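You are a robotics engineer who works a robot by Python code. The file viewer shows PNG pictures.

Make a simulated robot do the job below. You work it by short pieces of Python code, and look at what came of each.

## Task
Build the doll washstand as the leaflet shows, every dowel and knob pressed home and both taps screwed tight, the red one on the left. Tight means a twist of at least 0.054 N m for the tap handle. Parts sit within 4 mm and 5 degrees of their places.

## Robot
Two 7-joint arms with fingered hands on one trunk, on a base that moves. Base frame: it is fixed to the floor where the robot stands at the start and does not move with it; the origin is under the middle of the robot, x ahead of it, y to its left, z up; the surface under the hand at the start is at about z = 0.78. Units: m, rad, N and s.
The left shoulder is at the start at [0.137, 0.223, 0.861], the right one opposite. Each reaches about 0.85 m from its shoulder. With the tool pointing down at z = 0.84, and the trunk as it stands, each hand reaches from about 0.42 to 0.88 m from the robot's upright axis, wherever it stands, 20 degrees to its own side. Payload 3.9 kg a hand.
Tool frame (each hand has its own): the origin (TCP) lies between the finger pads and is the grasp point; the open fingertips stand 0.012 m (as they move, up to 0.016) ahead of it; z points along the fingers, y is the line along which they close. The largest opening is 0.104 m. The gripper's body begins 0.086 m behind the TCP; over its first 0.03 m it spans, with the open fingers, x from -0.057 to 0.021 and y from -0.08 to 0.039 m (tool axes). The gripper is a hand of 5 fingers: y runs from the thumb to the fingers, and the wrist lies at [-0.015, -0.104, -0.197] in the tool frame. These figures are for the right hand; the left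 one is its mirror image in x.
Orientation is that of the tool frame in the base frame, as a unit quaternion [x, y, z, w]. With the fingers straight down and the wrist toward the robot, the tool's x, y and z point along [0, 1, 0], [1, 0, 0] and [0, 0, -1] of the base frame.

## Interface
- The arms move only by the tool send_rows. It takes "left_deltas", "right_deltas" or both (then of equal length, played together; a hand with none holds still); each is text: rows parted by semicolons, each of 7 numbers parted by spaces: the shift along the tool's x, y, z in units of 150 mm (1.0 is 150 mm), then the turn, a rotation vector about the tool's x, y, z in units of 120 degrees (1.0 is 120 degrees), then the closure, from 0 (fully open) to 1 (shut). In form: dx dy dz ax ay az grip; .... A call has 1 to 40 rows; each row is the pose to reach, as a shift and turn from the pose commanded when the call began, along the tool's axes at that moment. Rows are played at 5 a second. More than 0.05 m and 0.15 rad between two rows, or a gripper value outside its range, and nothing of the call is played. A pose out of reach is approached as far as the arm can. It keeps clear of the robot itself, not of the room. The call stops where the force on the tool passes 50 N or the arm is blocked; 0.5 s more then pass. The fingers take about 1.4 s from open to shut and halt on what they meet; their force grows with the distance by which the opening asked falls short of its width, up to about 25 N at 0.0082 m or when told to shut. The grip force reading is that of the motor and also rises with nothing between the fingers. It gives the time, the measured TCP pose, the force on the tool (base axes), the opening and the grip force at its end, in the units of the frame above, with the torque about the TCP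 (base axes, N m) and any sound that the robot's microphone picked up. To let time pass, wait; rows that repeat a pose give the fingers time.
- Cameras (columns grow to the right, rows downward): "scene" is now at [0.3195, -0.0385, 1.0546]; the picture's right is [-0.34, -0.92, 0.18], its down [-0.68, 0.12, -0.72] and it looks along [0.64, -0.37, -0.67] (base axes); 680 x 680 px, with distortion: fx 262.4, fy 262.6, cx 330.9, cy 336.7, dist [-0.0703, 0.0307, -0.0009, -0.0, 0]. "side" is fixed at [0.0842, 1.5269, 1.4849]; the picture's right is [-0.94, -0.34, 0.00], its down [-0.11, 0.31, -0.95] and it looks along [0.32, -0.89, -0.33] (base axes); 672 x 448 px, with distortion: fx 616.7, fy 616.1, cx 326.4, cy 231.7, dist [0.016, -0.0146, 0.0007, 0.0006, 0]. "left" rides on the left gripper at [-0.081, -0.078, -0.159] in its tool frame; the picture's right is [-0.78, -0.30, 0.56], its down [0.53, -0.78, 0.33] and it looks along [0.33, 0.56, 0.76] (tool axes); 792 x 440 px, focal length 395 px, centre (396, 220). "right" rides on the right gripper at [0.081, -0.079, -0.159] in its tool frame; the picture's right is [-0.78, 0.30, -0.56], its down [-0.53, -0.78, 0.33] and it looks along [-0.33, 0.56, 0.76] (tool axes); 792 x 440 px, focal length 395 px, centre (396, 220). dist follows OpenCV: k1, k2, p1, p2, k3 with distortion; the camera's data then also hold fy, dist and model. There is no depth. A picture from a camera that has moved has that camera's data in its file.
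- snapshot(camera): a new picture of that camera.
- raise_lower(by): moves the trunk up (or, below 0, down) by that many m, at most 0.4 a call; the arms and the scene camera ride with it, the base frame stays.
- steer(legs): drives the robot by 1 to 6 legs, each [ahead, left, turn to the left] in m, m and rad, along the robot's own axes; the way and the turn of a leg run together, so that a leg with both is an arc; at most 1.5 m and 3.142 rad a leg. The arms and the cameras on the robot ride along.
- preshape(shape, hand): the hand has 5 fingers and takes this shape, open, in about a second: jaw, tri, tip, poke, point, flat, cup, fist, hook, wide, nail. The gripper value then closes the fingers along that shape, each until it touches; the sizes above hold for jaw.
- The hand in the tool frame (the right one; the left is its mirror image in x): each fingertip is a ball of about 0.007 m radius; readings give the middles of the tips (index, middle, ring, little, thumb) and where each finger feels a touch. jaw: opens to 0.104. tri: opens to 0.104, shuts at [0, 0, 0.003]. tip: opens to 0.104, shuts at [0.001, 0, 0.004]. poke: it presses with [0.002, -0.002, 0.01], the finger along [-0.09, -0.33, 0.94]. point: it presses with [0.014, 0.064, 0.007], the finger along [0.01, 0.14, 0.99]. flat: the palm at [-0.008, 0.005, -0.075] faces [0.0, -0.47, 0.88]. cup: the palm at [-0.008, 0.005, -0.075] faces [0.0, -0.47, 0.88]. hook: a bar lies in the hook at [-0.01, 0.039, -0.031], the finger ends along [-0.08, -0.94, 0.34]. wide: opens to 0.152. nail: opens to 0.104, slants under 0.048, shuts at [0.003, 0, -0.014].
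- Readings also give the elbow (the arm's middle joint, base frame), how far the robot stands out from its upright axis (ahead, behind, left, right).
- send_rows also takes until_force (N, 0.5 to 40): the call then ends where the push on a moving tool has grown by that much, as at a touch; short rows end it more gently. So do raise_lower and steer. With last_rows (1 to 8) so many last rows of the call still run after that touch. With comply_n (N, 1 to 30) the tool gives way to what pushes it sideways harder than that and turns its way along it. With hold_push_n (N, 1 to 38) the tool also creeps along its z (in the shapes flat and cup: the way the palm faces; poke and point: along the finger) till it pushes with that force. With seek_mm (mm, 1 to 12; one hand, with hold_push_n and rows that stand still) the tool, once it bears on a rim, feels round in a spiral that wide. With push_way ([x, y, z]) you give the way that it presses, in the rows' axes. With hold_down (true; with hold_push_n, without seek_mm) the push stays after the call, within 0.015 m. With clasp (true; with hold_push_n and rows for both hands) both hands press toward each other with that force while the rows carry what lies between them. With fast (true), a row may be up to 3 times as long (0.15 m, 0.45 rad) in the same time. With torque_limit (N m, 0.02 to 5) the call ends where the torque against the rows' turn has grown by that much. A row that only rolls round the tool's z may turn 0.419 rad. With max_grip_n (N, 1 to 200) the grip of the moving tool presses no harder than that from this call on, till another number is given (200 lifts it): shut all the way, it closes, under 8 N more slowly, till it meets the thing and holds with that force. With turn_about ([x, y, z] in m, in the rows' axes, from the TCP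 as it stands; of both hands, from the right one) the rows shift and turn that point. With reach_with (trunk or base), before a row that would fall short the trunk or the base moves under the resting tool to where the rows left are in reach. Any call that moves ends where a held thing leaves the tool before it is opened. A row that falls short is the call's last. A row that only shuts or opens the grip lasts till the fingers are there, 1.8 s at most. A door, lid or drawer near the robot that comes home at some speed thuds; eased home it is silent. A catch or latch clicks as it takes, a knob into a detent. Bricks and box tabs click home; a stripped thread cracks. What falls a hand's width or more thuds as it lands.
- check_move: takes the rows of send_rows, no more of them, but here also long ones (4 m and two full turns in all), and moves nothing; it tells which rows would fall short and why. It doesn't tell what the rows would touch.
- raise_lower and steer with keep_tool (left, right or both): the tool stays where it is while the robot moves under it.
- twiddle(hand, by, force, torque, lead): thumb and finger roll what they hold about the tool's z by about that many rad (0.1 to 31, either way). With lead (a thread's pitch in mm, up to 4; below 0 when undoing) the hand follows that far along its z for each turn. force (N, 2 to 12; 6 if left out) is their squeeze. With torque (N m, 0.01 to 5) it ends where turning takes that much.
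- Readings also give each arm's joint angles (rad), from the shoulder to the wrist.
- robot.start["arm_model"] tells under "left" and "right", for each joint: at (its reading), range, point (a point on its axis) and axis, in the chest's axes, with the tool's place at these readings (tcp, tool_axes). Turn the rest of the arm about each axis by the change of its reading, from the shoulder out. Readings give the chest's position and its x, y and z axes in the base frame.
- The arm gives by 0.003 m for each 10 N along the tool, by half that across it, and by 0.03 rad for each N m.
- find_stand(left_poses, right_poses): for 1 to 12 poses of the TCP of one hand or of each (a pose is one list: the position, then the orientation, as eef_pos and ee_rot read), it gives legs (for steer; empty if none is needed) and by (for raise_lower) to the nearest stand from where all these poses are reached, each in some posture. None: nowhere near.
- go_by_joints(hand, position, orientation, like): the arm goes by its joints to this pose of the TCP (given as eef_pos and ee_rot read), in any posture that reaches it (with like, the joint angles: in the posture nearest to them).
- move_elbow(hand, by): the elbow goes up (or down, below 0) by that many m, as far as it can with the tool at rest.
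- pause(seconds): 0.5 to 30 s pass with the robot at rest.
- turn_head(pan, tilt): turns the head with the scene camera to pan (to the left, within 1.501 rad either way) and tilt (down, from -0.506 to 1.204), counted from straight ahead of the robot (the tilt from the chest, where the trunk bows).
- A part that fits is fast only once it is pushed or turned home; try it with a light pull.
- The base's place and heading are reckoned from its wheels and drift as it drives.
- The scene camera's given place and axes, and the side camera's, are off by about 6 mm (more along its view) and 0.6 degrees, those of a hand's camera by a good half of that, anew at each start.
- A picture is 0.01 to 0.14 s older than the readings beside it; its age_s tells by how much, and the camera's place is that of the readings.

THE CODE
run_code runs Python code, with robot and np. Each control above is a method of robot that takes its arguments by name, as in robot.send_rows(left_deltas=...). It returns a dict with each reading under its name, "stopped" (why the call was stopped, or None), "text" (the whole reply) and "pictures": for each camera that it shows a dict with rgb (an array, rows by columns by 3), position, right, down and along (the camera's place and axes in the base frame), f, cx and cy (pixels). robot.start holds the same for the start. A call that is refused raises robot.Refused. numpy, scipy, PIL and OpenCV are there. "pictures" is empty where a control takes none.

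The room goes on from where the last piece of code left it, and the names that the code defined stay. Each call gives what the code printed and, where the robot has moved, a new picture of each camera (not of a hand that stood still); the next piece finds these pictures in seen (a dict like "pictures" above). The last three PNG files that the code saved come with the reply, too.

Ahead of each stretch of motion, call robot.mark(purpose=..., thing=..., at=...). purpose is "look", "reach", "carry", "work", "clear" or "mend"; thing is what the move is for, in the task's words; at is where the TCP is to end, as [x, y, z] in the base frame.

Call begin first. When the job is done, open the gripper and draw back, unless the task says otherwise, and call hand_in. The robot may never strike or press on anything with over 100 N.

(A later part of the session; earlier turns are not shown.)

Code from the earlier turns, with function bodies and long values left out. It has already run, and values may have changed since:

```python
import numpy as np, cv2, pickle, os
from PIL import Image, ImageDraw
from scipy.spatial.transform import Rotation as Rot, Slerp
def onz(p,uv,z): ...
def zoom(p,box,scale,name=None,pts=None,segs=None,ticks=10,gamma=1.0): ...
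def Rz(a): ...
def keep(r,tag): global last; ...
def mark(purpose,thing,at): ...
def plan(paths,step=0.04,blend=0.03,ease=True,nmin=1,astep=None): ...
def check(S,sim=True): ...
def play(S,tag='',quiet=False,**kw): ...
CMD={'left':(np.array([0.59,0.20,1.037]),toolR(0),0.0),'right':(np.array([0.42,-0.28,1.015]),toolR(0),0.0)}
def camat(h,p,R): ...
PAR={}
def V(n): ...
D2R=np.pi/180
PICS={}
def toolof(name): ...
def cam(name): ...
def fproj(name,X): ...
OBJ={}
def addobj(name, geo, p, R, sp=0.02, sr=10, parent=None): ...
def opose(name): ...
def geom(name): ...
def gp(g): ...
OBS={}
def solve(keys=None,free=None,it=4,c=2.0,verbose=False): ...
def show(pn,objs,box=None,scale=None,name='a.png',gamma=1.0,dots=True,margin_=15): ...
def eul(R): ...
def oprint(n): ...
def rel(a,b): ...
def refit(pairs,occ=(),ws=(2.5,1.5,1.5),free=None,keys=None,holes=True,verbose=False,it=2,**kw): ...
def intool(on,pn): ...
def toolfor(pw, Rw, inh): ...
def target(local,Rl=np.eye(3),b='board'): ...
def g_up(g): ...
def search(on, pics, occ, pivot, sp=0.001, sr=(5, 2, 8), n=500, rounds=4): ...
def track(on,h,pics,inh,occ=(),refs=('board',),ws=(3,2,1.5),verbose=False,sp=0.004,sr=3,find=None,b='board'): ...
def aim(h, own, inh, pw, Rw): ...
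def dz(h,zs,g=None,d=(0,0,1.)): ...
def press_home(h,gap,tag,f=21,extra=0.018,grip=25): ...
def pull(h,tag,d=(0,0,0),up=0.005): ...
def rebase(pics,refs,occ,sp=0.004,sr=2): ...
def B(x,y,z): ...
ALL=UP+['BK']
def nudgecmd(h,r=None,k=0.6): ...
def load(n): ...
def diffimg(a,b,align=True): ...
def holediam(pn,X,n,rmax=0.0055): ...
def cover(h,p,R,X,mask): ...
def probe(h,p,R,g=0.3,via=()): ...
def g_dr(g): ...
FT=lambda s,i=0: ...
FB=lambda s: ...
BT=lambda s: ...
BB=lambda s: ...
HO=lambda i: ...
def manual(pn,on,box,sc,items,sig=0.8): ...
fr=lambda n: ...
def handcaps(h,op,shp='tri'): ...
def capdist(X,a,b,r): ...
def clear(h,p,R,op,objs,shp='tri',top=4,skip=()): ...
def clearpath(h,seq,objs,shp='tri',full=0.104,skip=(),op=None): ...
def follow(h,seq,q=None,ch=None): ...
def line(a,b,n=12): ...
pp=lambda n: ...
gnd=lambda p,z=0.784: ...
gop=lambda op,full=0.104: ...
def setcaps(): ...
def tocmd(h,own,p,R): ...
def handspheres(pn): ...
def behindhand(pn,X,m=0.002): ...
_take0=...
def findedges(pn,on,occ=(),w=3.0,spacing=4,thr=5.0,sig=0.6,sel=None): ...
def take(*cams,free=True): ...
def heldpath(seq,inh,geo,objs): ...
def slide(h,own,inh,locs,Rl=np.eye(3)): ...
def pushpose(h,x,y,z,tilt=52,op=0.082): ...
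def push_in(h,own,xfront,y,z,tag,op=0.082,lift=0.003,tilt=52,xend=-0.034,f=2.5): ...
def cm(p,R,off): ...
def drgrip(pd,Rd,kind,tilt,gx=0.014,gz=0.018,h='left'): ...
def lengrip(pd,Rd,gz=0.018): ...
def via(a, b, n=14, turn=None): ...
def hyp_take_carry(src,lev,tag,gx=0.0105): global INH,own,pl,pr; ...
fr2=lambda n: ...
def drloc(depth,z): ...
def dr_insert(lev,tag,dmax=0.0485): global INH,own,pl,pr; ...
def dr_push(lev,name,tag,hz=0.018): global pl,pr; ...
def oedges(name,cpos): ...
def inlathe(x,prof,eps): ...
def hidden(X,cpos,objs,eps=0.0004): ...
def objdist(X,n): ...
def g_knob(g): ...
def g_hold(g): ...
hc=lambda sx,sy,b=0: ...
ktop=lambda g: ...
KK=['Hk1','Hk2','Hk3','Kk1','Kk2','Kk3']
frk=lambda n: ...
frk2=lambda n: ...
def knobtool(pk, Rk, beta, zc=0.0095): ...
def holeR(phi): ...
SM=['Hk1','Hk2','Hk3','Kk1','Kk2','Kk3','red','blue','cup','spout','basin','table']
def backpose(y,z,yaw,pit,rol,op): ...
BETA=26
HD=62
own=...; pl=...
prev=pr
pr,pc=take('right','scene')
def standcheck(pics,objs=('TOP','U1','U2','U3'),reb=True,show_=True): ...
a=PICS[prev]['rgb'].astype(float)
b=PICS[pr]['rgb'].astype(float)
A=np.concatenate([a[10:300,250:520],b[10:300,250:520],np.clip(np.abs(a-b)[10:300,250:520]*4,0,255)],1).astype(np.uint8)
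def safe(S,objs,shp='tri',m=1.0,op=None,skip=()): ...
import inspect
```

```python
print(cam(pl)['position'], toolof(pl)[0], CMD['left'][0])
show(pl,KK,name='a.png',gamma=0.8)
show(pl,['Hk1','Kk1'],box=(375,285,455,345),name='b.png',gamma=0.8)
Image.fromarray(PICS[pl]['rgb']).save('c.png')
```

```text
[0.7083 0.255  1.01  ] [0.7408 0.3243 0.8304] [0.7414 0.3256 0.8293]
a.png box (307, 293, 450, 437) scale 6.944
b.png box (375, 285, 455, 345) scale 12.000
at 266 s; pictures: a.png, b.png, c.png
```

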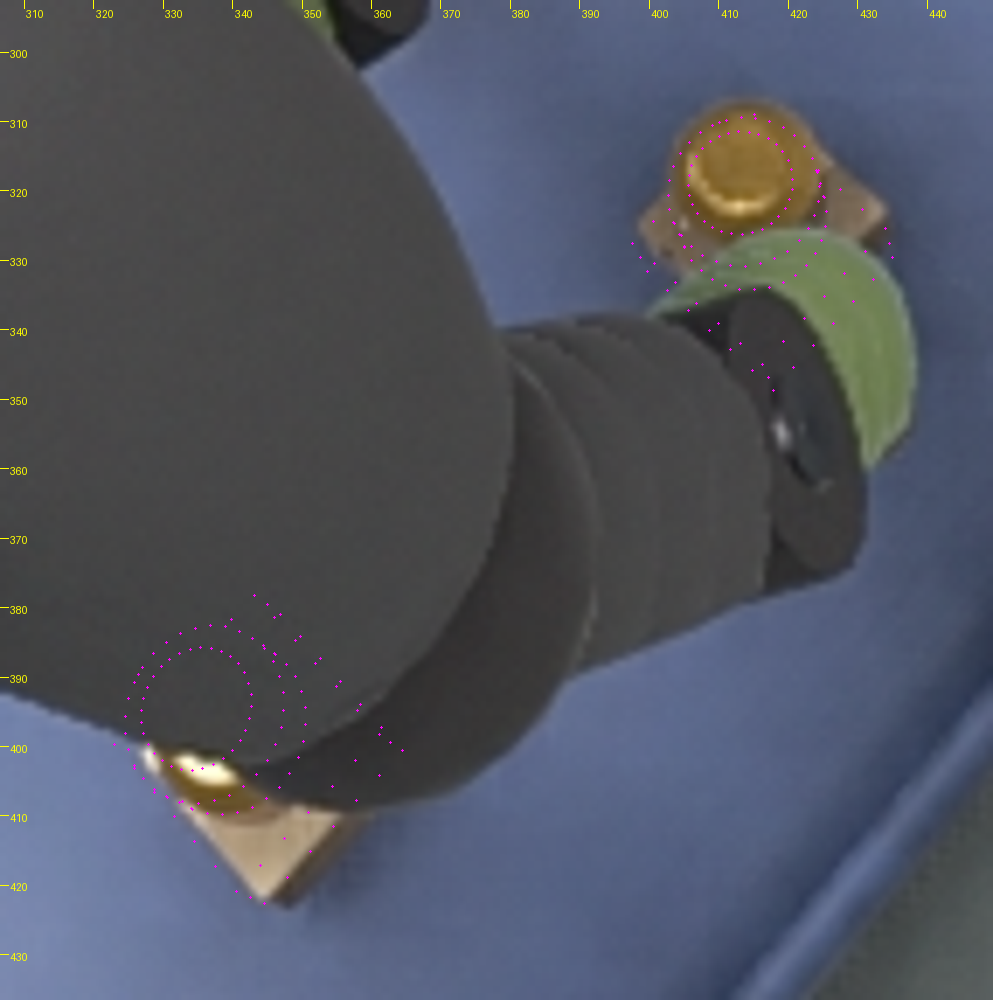

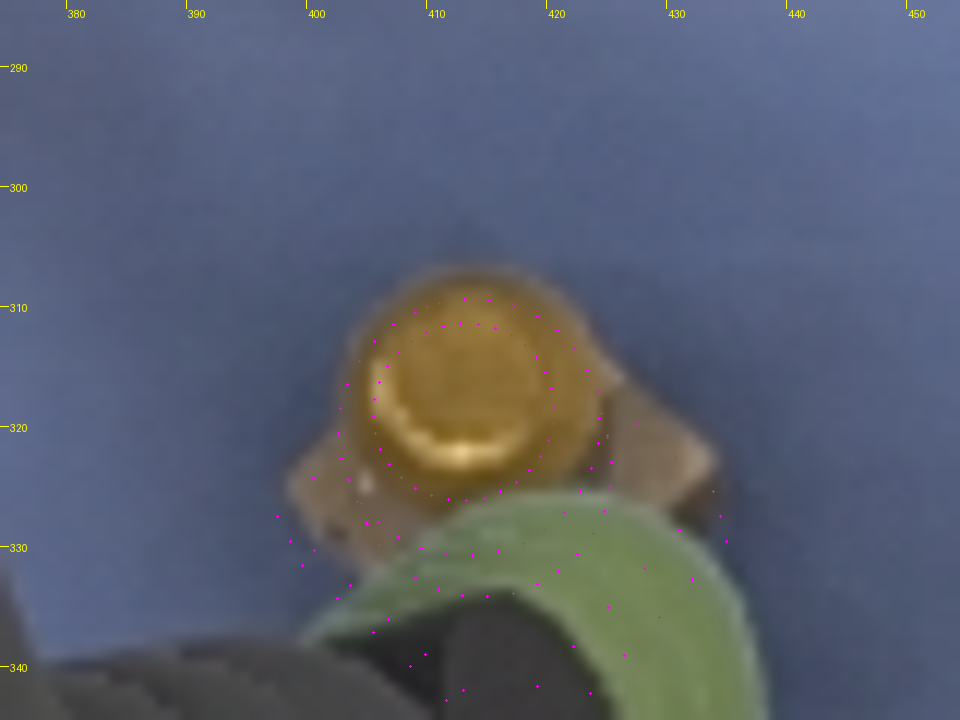

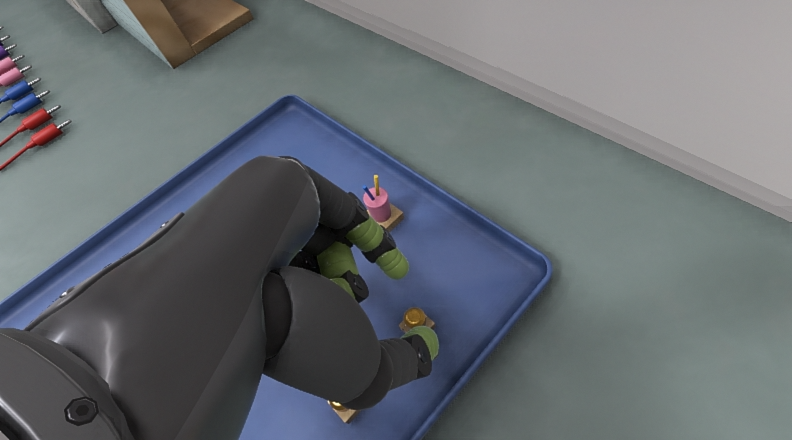

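```python
print([k for k in OBS if k[1] in KK], OBJ['Kk1']['parent'], PAR['obj:Hk1'])
p,R=opose('Hk1'); a=V('geo:khold')[0]/2
for sx in(-1,1):
    for sy in (-1,1): print(sx,sy,fproj(pl,p+R@[sx*a,sy*a,0]))
p2,R2=opose('Hk2'); print(fproj(pl,p2+R2@[-a,-a,0]))
print(onz(cam(pl),(412.7,316),0.7905+0.0133), onz(cam(pl),(398.3,325.1),0.7905), onz(cam(pl),(434.4,322.8),0.7905), onz(cam(pl),(344.3,422.6),0.7905), p2+R2@[-a,-a,0])
```

```text
[('L107', 'Hk3', 'p'), ('L107', 'Kk3', 'p'), ('L104', 'Hk3', 'p'), ('L104', 'Kk3', 'p'), ('L104', 'Hk2', 'p'), ('L104', 'Kk2', 'p'), ('L126', 'Hk1', 'p'), ('L126', 'Kk1', 'p'), ('L107', 'Hk3', 'e'), ('L107', 'Kk3', 'e'), ('L104', 'Hk3', 'e'), ('L104', 'Kk3', 'e'), ('L104', 'Hk2', 'e'), ('L104', 'Kk2', 'e'), ('L126', 'Hk1', 'e'), ('L126', 'Kk1', 'e'), ('L127', 'Hk1', 'e'), ('L127', 'Kk1', 'e'), ('L107', 'Hk2', 'e'), ('L107', 'Kk2', 'e')] Hk1 {'v': array([ 0.0019, -0.0001, -0.0009,  0.0001,  0.    ,  0.0446]), 'm': array([0., 0., 0., 0., 0., 0.]), 's': array([0.004 , 0.004 , 0.001 , 0.0009, 0.0009, 0.0873])}
-1 -1 [416.3329 345.0006]
-1 1 [397.6506 327.5582]
1 -1 [433.9869 325.4644]
1 1 [415.1143 308.9448]
[340.547  420.9124]
[0.7435 0.3233 0.8038] [0.7364 0.3304 0.7905] [0.7509 0.3157 0.7905] [0.6813 0.3161 0.7905] [0.6804 0.3182 0.7903]
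at 266 s; pictures: none, as the robot has not moved
```

```python
print(last['left_fingertips'])
addobj('Hk1','khold',[0.7436,0.3232,0.7903],Rz(0),0.001,1)
pk=opose('Hk1')[0]; pg,Rg=knobtool(pk,Rz(HD-90),BETA)
pc,Rc=tocmd('left',own,pg,Rg); print(pg,pc,CMD['left'][0]-pc, np.degrees(Rot.from_matrix(Rc@CMD['left'][1].T).as_rotvec()))
for op in (0.028,0.011): print(clear('left',pg,Rg,op,['table','Hk1','Kk1','Hk2','Kk2']+[s for s in SM if s not in KK],'tip',6))
print(SM)
f=np.array(last['left_fingertips']); print((f@Rg.T+pg-pk)*1000)
```

```text
[[0.0005, 0.021, 0.0046], [0.0092, -0.0042, -0.0469], [0.0243, -0.0069, -0.0558], [0.0355, -0.0082, -0.0625], [-0.0005, -0.0218, 0.0035]]
[0.7424 0.3261 0.8025] [0.743  0.3274 0.8013] [-0.0016 -0.0018  0.0279] [0.0456 0.1164 0.2218]
[(5.3, 'Kk1', 'thumb'), (5.4, 'Hk1', 'thumb'), (7.6, 'table', 'thumb'), (7.6, 'table', 'thumb'), (14.9, 'red', 'r3'), (22.0, 'blue', 'palm')]
[(-3.1, 'Kk1', 'thumb'), (1.5, 'Hk1', 'thumb'), (7.6, 'table', 'thumb'), (7.6, 'table', 'thumb'), (14.9, 'red', 'r3'), (22.0, 'blue', 'palm')]
['Hk1', 'Hk2', 'Hk3', 'Kk1', 'Kk2', 'Kk3', 'red', 'blue', 'cup', 'spout', 'basin', 'table']
[[ 10.0332  20.7143   7.8538]
 [-28.6352  12.7339  50.3278]
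 [-45.3308  18.5532  51.7077]
 [-57.4226  23.5102  52.8199]
 [ -9.6923 -17.2714   9.2808]]
at 266 s; pictures: none, as the robot has not moved
```

```python
S=plan({'left':[(pc+[0,0,0.014],Rc,gop(0.026)),(pc,Rc,gop(0.022))]},step=0.012,blend=0.01)
if check(S):
    mark('reach','knob',pg); r=play(S,'k1 down',until_force=4)
    if not r['stopped']:
        r=play({'left':[(CMD['left'][0],CMD['left'][1],1.0)]},'k1 pinch',max_grip_n=7); print(r['left_fingertips']); print(r['text'])
pl=own=take('left'); show(pl,['Hk1','Kk1'],name='a.png',gamma=0.8,margin_=40)
```

```text
left 4 rows; sim err 0.0001 margin 0.68 elbow zmin 0.92 q end [ 1.17  0.45 -0.68  1.05  0.24 -1.28  1.55] elb [0.32 0.35 0.92]
every row is in reach
t=267.8 stopped=None
  left [0.7409 0.325  0.8025] yaw 62.11 z [ 0.3882 -0.2056 -0.8983] F [ 0.7  0.4 -1.1] M [ 0.01 -0.01  0.02] open 0.0215 gf 0.1 
     q [1.159, 0.459, -0.668, 1.093, 0.239, -1.295, 1.553] elb [0.312 0.358 0.917]
  | left joints allow a turn about the tool's z of: [1.222, -0.698]
  meas-cmd left [-2.1 -2.3  1.2] [-0.08 -0.16 -0.11]
t=269.1 stopped=None
  left [0.7409 0.3253 0.8024] yaw 62.11 z [ 0.3882 -0.2056 -0.8983] F [ 0.3 -0.8  0.5] M [-0.04 -0.01  0.02] open 0.0095 gf 7.2 
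     q [1.159, 0.459, -0.668, 1.093, 0.239, -1.293, 1.553] elb [0.312 0.358 0.917]
  | left_mean force: [-0.02, 0.04, 0.08]
  | left_touch: [[0.0003, 0.0044, 0.0027], -, -, -, [0.0013, -0.0068, 0.0023]]
  | right_mean force: [0.15, -0.1, 0.08]
  | left joints allow a turn about the tool's z of: [1.222, -0.698]
  meas-cmd left [-2.1 -2.1  1.1] [-0.08 -0.16 -0.11]
[[-0.0007, 0.009, 0.0041], [0.0078, -0.0041, -0.0506], [0.0248, -0.0078, -0.0593], [0.0364, -0.0076, -0.065], [0.0002, -0.013, 0.0019]]
clock: 269.1
left_eef_pos: [0.9222, 0.158, 0.8024]
left_ee_rot: [0.406, 0.886, -0.094, 0.205]
left_contact_force: [0.0, -0.9, 0.5]
left_mean force: [-0.02, 0.04, 0.08]
left_moment: [-0.04, 0.0, 0.02]
left_opening: 0.0095
left_grasp_force: 7.2
left_shape: tip
left_fingertips: [[-0.0007, 0.009, 0.0041], [0.0078, -0.0041, -0.0506], [0.0248, -0.0078, -0.0593], [0.0364, -0.0076, -0.065], [0.0002, -0.013, 0.0019]]
left_touch: [[0.0003, 0.0044, 0.0027], -, -, -, [0.0013, -0.0068, 0.0023]]
left_joint angles: [1.159, 0.459, -0.668, 1.093, 0.239, -1.293, 1.553]
left_elbow: [0.5349, 0.3442, 0.9174]
right_eef_pos: [0.5083, -0.2166, 0.8778]
right_ee_rot: [0.42, 0.871, 0.144, 0.209]
right_contact_force: [-0.2, 0.3, 0.1]
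right_mean force: [0.15, -0.1, 0.08]
right_moment: [-0.01, -0.02, 0.02]
right_opening: 0.0837
right_grasp_force: 0.1
right_shape: tri
right_fingertips: [[0.0097, 0.0495, 0.0046], [-0.0092, 0.0485, 0.004], [-0.025, -0.0069, -0.0555], [-0.0359, -0.0081, -0.0622], [0.0009, -0.0495, 0.0027]]
right_joint angles: [1.318, 1.265, -1.285, 2.136, 1.438, -0.431, -0.298]
right_elbow: [0.0706, -0.4299, 1.0231]
left joints allow a turn about the tool's z of: [1.222, -0.698]
trunk travel left (down, up): [-0.184, 0.207]
robot x, y, heading: [0.1136, 0.1248, -0.37]
stands out: [0.76, 0.42, 0.433, 0.601]
chest position: [0.1272, 0.1173, 1.0678]
chest axes: [[0.9203, -0.3597, -0.1537], [0.3641, 0.9314, 0.0006], [0.1429, -0.0565, 0.9881]]
head pan, tilt: [-0.148, 0.7]
a.png box (350, 249, 472, 373) scale 8.065
at 269 s; pictures: scene, left, side, a.png
```

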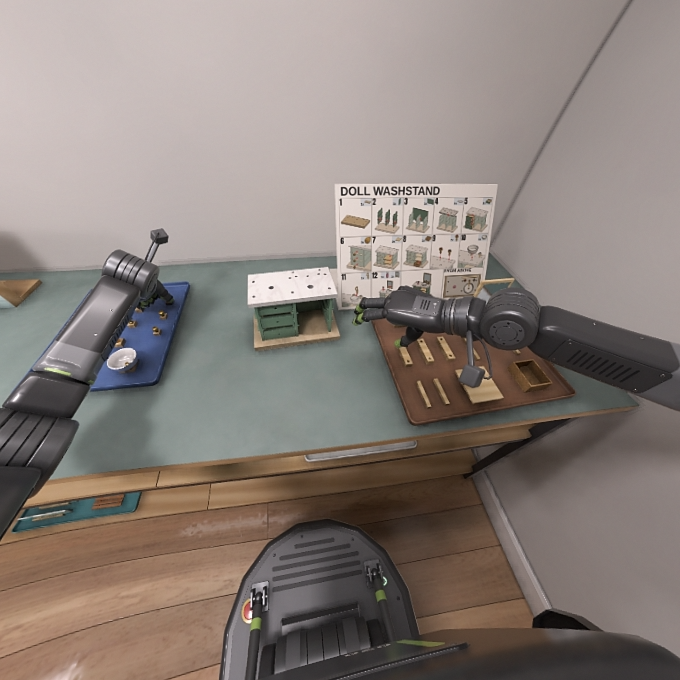

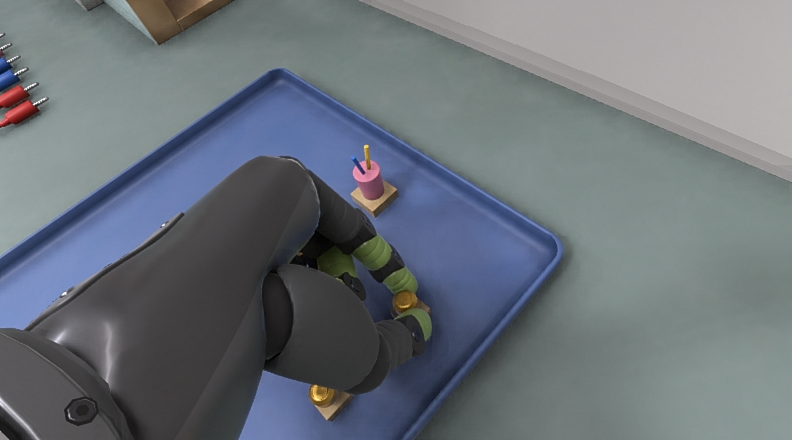

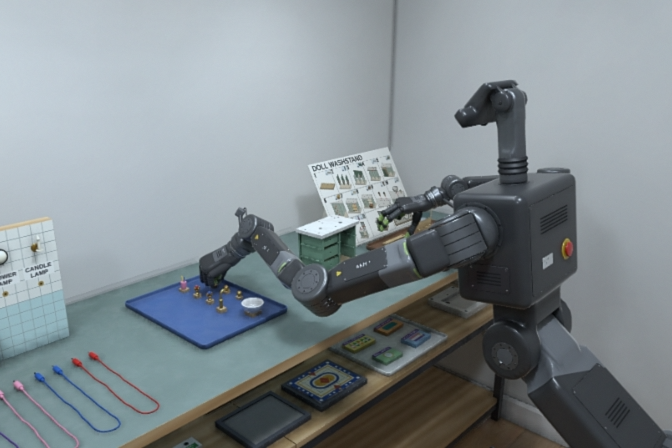

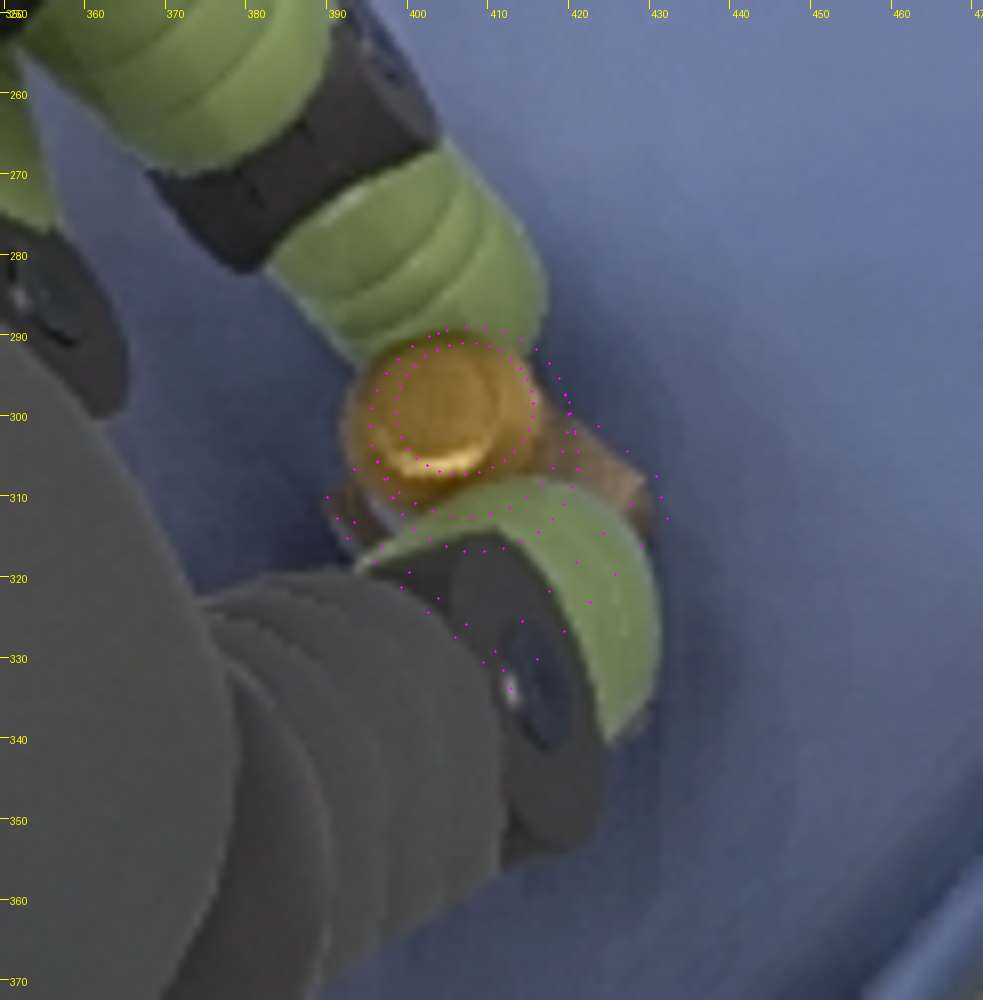

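```python
p,R,g=CMD['left']; mark('carry','knob',p+[0,0,0.035])
r=play(dz('left',[0.003,0.008,0.016,0.026,0.035]),'k1 lift'); print(r['left_fingertips'],r.get('left_touch'))
pl=own=take('left'); tp,tR=toolof(own)
Rin=Rg.T@Rz(HD-90); pin=np.array([0.0006,-0.0013,0.0028])-Rin@[0,0,0.0095]; INH=(pin,Rin)
for k in [k for k in OBS if k[1]=='h']: del OBS[k]
addobj('h','knob',tp+tR@INH[0],tR@INH[1],0.002,5)
show(pl,['h'],name='a.png',gamma=0.8,margin_=25)
```

```text
t=270.5 stopped=None
  left [0.7415 0.3255 0.8363] yaw 62.11 z [ 0.3882 -0.2056 -0.8983] F [ 0.3  0.8 -0.5] M [-0.02 -0.04  0.  ] open 0.0084 gf 3.2 
     q [1.218, 0.475, -0.682, 1.122, 0.278, -1.36, 1.538] elb [0.319 0.362 0.934]
  | left_touch: [[0.0001, 0.0051, 0.004], -, -, -, [0.0, -0.0076, 0.0023]]
  | left joints allow a turn about the tool's z of: [1.222, -0.873]
  meas-cmd left [-1.5 -1.9 -0. ] [-0.08 -0.16 -0.11]
[[-0.0013, 0.0093, 0.0037], [0.0079, -0.0022, -0.0546], [0.0247, -0.0061, -0.0616], [0.0374, -0.006, -0.0668], [-0.0005, -0.0131, 0.0034]] [[0.0001, 0.0051, 0.004], None, None, None, [0.0, -0.0076, 0.0023]]
a.png box (366, 266, 441, 344) scale 12.000
at 271 s; pictures: scene, left, side, a.png
```

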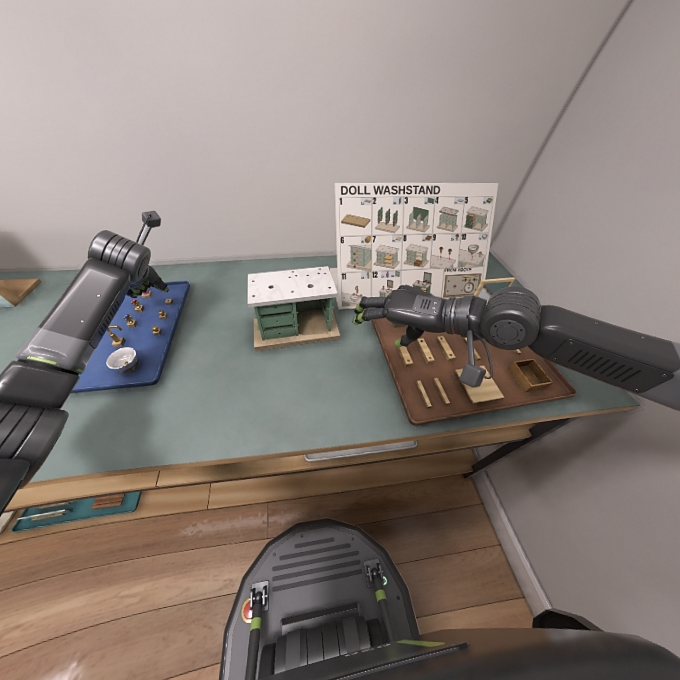

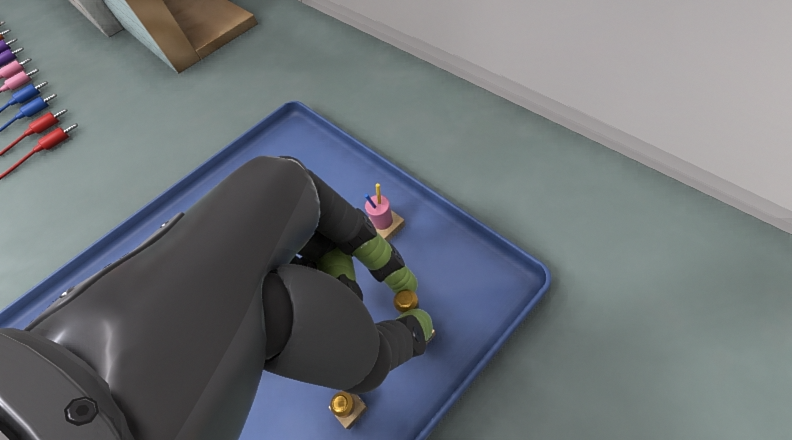

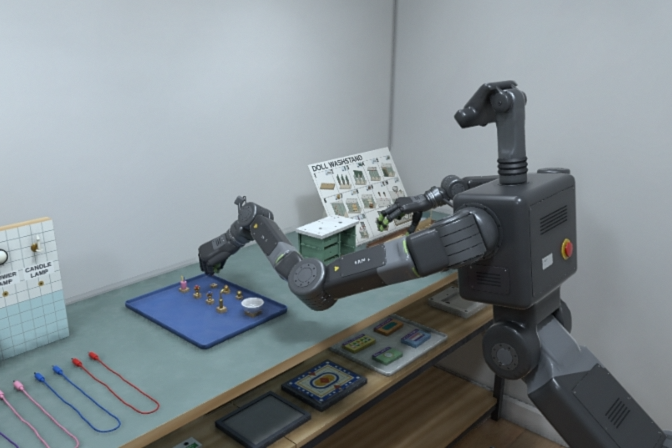

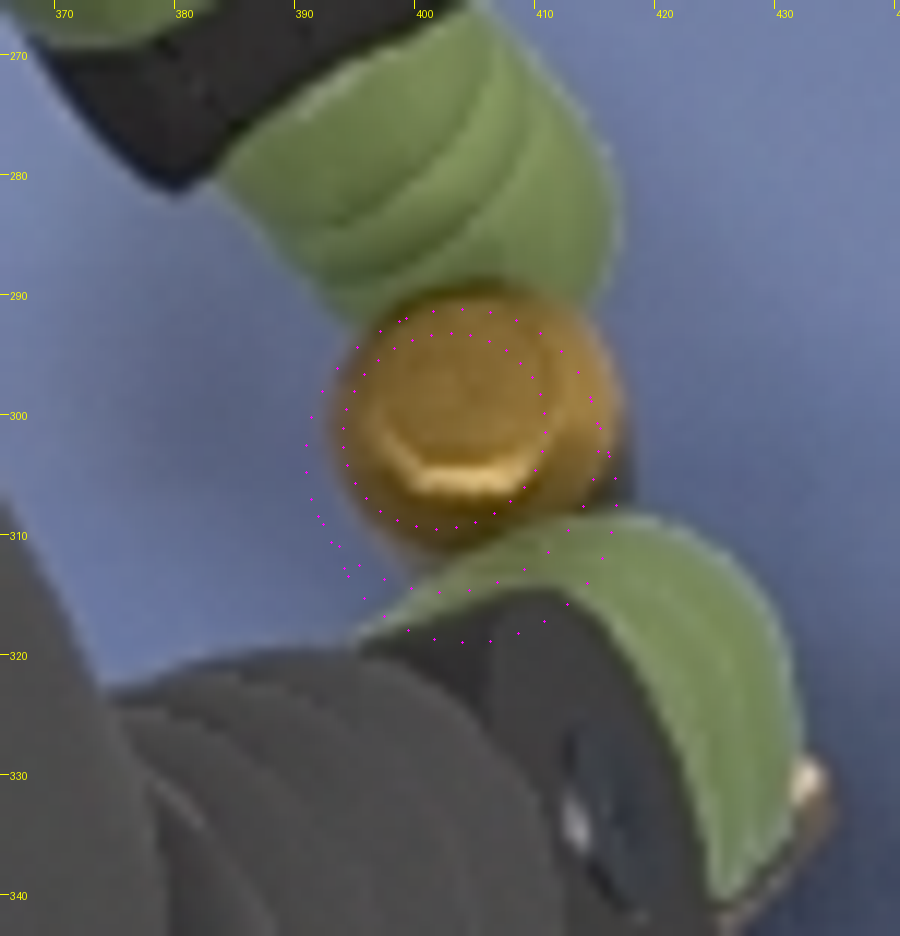

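```python
for n in ['D1','D2','D3']: print(n,np.round(rel(n,'board')[0]*1000,1),eul(rel(n,'board')[1]))
print(geom('D1'))
manual(pl,'h',(366,266),12,[(ktop,(462,385))],0.5); solve([(pl,'h','p')],free=['obj:h']); INH=intool('h',pl); print(INH[0]*1000,eul(Rin.T@INH[1]))
INH=(INH[0]+(INH[1]-Rin)@[0,0,0.0133],Rin); print(INH[0]*1000, (INH[0]+Rin@[0,0,0.0095])*1000)
for phi in (5,8,10,14):
    ph,Rh=toolfor(B(-0.0385,0.039,0.0159),holeR(phi),INH)
    print(phi,ph,clear('left',ph,Rh,0.009,ALL+['board','table'],'tip',4))
phi=9; ph,Rh=toolfor(B(-0.0385-0.018,0.039,0.0159+0.001),holeR(phi),INH); print(ph,Rh)
a=CMD['left']; mid=(np.array([0.60,0.20,0.885]),Rot.from_matrix([a[1],Rh]).mean([0.45,0.55]).as_matrix())
pre=(ph+[-0.018,0.012,0.018],Rh)
S=plan({'left':[(a[0]+[-0.025,-0.02,0.03],Rot.from_matrix([a[1],Rh]).mean([0.9,0.1]).as_matrix(),1.0),(*mid,1.0),(*pre,1.0),(ph,Rh,1.0)]},step=0.035,blend=0.03)
print(safe(S,ALL+['board']+[s for s in SM if s not in ('Kk1',)],'tip',op=0.009))
```

```text
D1 [-38.5  39.3   1.1] [-0.31 -0.08 -0.46]
D2 [-39.4  39.3  39.7] [-0.18 -0.14  0.9 ]
D3 [-35.5  41.   76.8] [-0.04 -0.   -0.22]
{'boxes': [((0, np.float64(-0.03518), np.float64(-1e-05)), (np.float64(0.00605), np.float64(0.03518), np.float64(0.02952))), ((np.float64(0.00605), np.float64(0.032235), 0), (np.float64(0.07953), np.float64(0.035175), np.float64(0.027219999999999998))), ((np.float64(0.00605), np.float64(-0.035175), 0), (np.float64(0.07953), np.float64(-0.032235), np.float64(0.027219999999999998))), ((np.float64(0.07659), np.float64(-0.035175), 0), (np.float64(0.07953), np.float64(0.035175), np.float64(0.027219999999999998)))], 'occl': [((np.float64(0.00605), np.float64(-0.035175), 0), (np.float64(0.07953), np.float64(0.035175), 0.003))]}
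[ 3.7189 -0.2806 11.3775] [-1.46  1.37 -0.02]
[ 3.4364  0.0585 11.5243] [-0.7281  0.0585  2.9858]
5 [0.5573 0.025  0.8112] [(1.1, 'D1', 'thumb'), (6.1, 'board', 'i1'), (9.9, 'table', 'cam'), (14.9, 'D2', 'thumb')]
8 [0.5573 0.0249 0.8112] [(1.1, 'D1', 'thumb'), (5.5, 'board', 'i1'), (14.2, 'table', 'cam'), (14.3, 'D2', 'thumb')]
10 [0.5573 0.0249 0.8111] [(1.1, 'D1', 'thumb'), (5.1, 'board', 'i1'), (13.9, 'D2', 'thumb'), (14.4, 'table', 'i1')]
14 [0.5574 0.0247 0.8111] [(1.1, 'D1', 'thumb'), (4.4, 'board', 'i1'), (13.1, 'D2', 'thumb'), (13.7, 'table', 'i1')]
[0.5394 0.0239 0.8122] [[ 0.4457  0.0537  0.8936]
 [-0.1168 -0.9862  0.1176]
 [ 0.8875 -0.1568 -0.4333]]
left clear [(9.4, 'U3', 'i1', 67), (9.4, 'board', 'i1', 79), (9.9, 'U3', 'i2', 65)]
left 27 rows; sim err 0.0001 margin 0.35 elbow zmin 0.92 q end [ 1.35  0.63 -1.6   2.06  0.14 -0.9  -0.13] elb [0.31 0.4  0.96]
every row is in reach
True
at 271 s; pictures: scene, side
```

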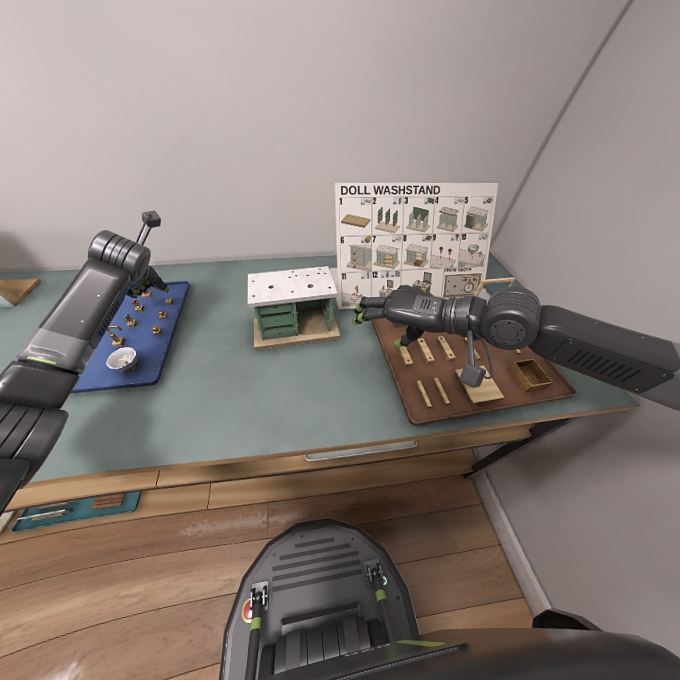

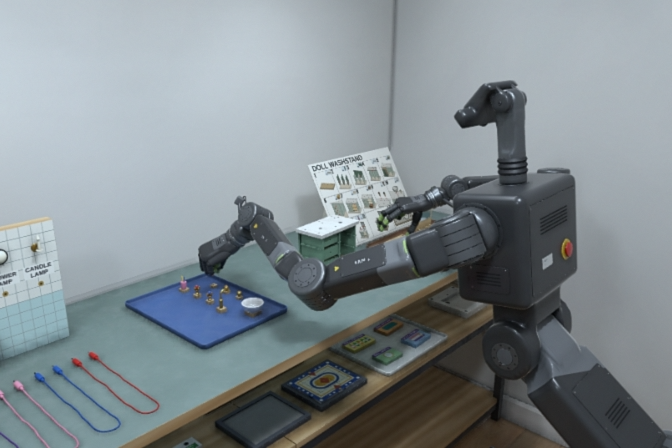

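```python
nudgecmd('left',k=0.6); a=CMD['left']
mid=(np.array([0.585,0.19,0.885]),Rot.from_matrix([a[1],Rh]).mean([0.4,0.6]).as_matrix())
pre=(ph+[-0.026,0.014,0.018],Rh)
S=plan({'left':[(a[0]+[-0.025,-0.02,0.03],Rot.from_matrix([a[1],Rh]).mean([0.9,0.1]).as_matrix(),1.0),(*mid,1.0),(*pre,1.0),(ph+[-0.002,0,0.001],Rh,1.0)]},step=0.035,blend=0.03)
if safe(S,ALL+['board']+[s for s in SM if s not in ('Kk1',)],'tip',op=0.009,m=6):
    mark('carry','knob',ph); r=play(S,'k1 carry'); print(r['left_fingertips'],r.get('left_touch'))
pl,pr=take('left','right'); own=pl; tp,tR=toolof(own); addobj('h','knob',tp+tR@INH[0],tR@INH[1],0.002,5)
show(pl,['h','D1','D2'],name='a.png',gamma=0.8); show(pr,['h','D1','D2'],name='b.png',gamma=0.8)
```

```text
left clear [(11.4, 'board', 'i1', 94), (14.0, 'board', 'i1', 93), (16.6, 'board', 'i1', 92)]
left 32 rows; sim err 0.0001 margin 0.33 elbow zmin 0.92 q end [ 1.33  0.63 -1.58  2.07  0.14 -0.91 -0.15] elb [0.31 0.4  0.95]
every row is in reach
t=277.3 stopped=None
  left [0.5368 0.0235 0.8125] yaw -87.17 z [ 0.895   0.1142 -0.4312] F [ 0.2 -0.6 -0.4] M [-0.05  0.01 -0.01] open 0.0083 gf 4.2 
     q [1.326, 0.637, -1.581, 2.077, 0.136, -0.913, -0.148] elb [0.304 0.396 0.958]
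  | left_touch: [[0.0005, 0.005, 0.0027], -, -, -, [0.0002, -0.006, 0.0021]]
  | left joints allow a turn about the tool's z of: [2.967, -2.618]
  meas-cmd left [-0.6 -0.4 -0.7] [ 0.19 -0.11 -0.31]
[[-0.0024, 0.01, 0.0045], [0.0079, -0.0022, -0.0546], [0.0249, -0.0056, -0.0629], [0.0382, -0.0067, -0.0681], [-0.0002, -0.0124, 0.0027]] [[0.0005, 0.005, 0.0027], None, None, None, [0.0002, -0.006, 0.0021]]
a.png box (291, 242, 488, 440) scale 5.051
b.png box (271, 64, 424, 216) scale 6.579
at 277 s; pictures: scene, left, side, a.png, b.png
```

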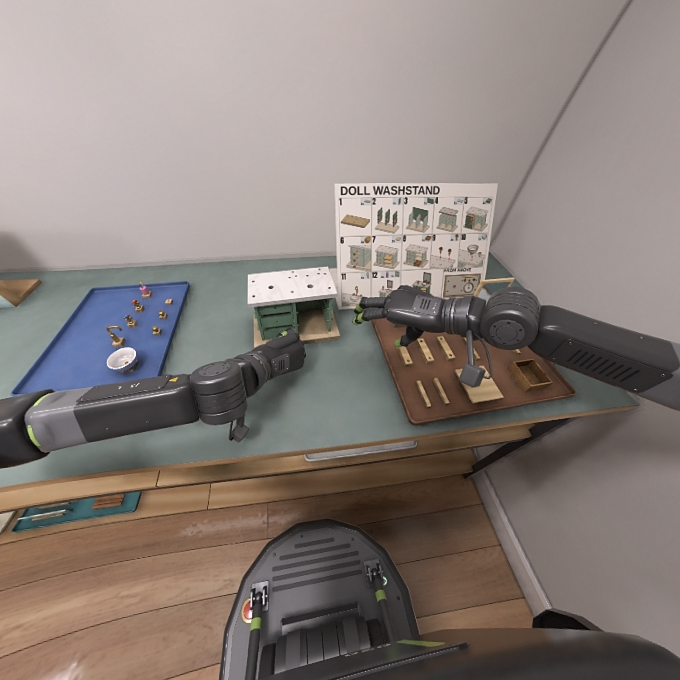

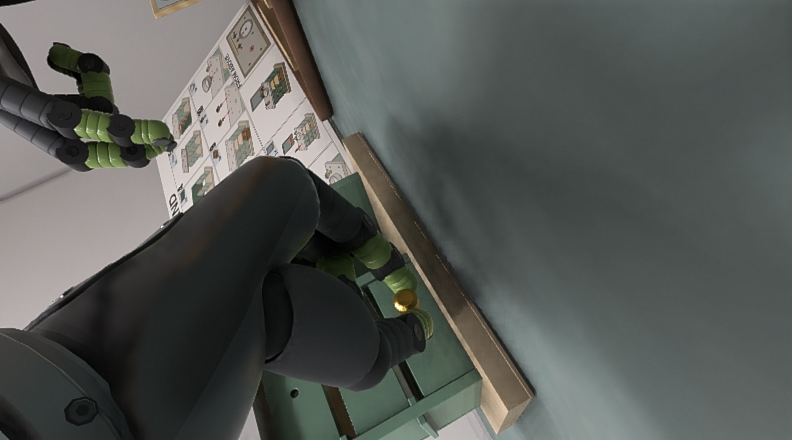

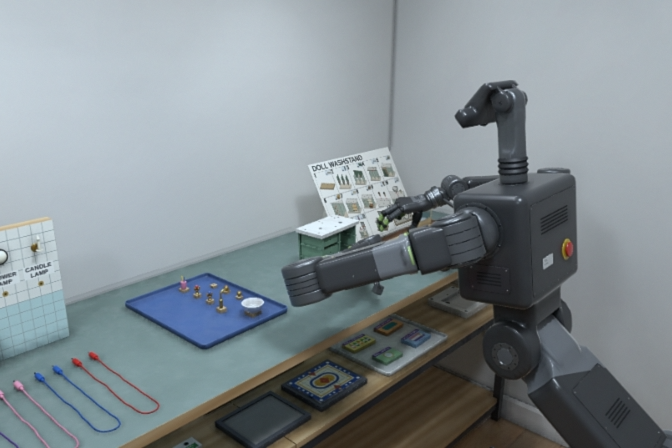

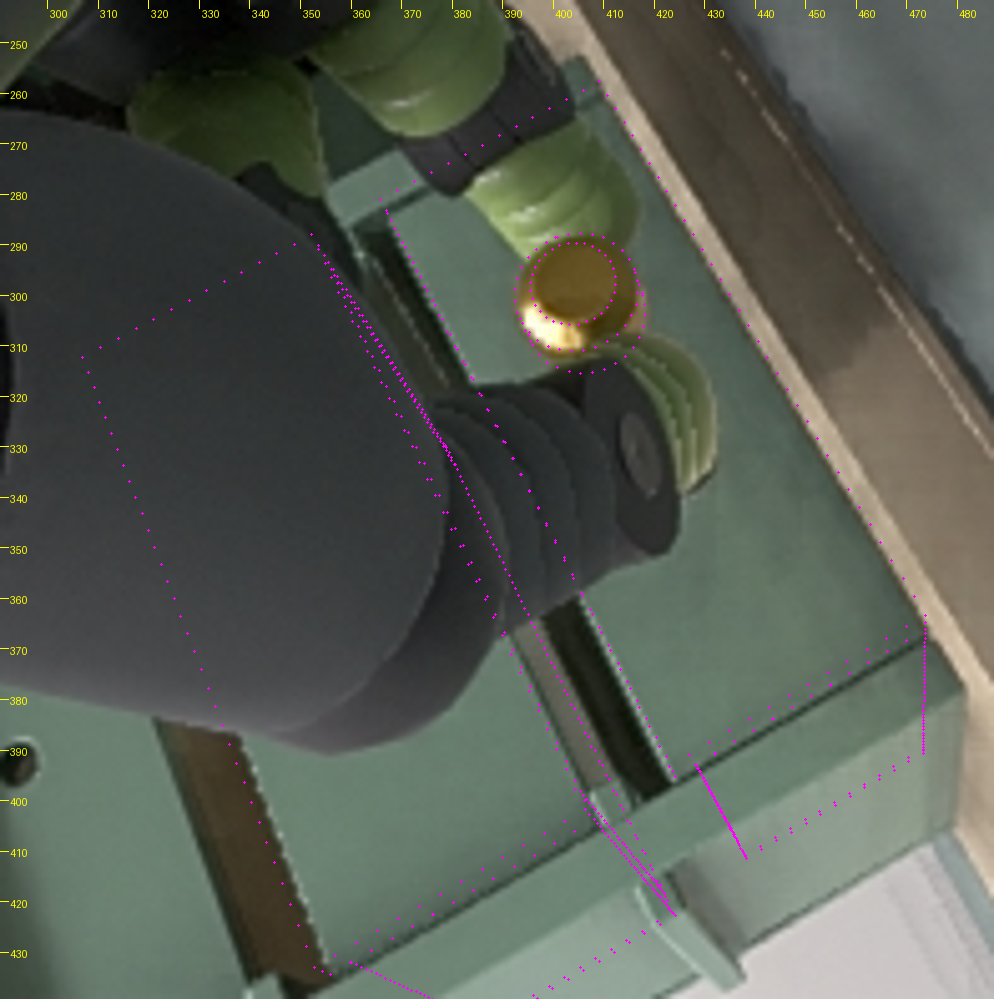

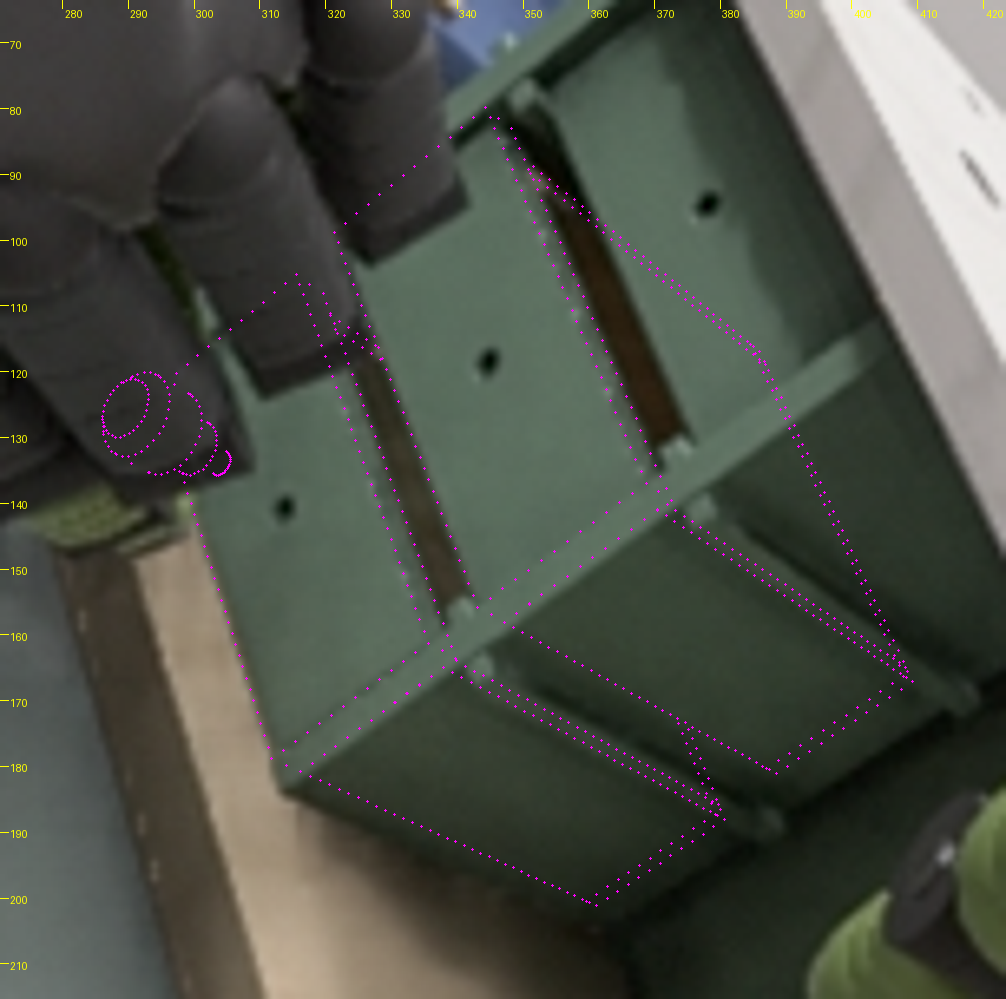

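```python
OC=ALL+['board','h']
refit([(p,o) for p in (pl,pr) for o in ['board','U1','U2','U3','TOP']],occ=OC,ws=(6,4,2,1.5),free=['pic:'+pl,'pic:'+pr],verbose=True)
print(V('pic:'+pl),V('pic:'+pr))
tp,tR=toolof(own); addobj('h','knob',tp+tR@INH[0],tR@INH[1],0.002,5)
show(pl,OC,box=(240,120,560,440),name='a.png',gamma=0.7); show(pr,ALL+['board'],box=(270,50,430,220),name='b.png',gamma=0.8)
show(pl,['h'],name='c.png',gamma=0.7,margin_=12)
```

```text
('L143', 'board', 'e') 185 med 0.38 px, >1px: 51
('L143', 'U1', 'e') 25 med 0.12 px, >1px: 0
('L143', 'U2', 'e') 9 med 0.18 px, >1px: 2
('L143', 'U3', 'e') 93 med 0.47 px, >1px: 19
('L143', 'TOP', 'e') 3 med 1.12 px, >1px: 2
('R144', 'board', 'e') 104 med 0.19 px, >1px: 6
('R144', 'U1', 'e') 91 med 0.26 px, >1px: 1
('R144', 'U2', 'e') 122 med 0.35 px, >1px: 5
('R144', 'U3', 'e') 16 med 0.34 px, >1px: 0
('R144', 'TOP', 'e') 115 med 0.19 px, >1px: 0
[-0.0025 -0.0013 -0.0009 -0.0023  0.     -0.0047] [-0.002  -0.0018  0.001   0.0003  0.0049 -0.0016]
a.png box (240, 120, 560, 440) scale 3.125
b.png box (270, 50, 430, 220) scale 5.882
c.png box (380, 275, 430, 327) scale 12.000
at 277 s; pictures: a.png, b.png, c.png
```

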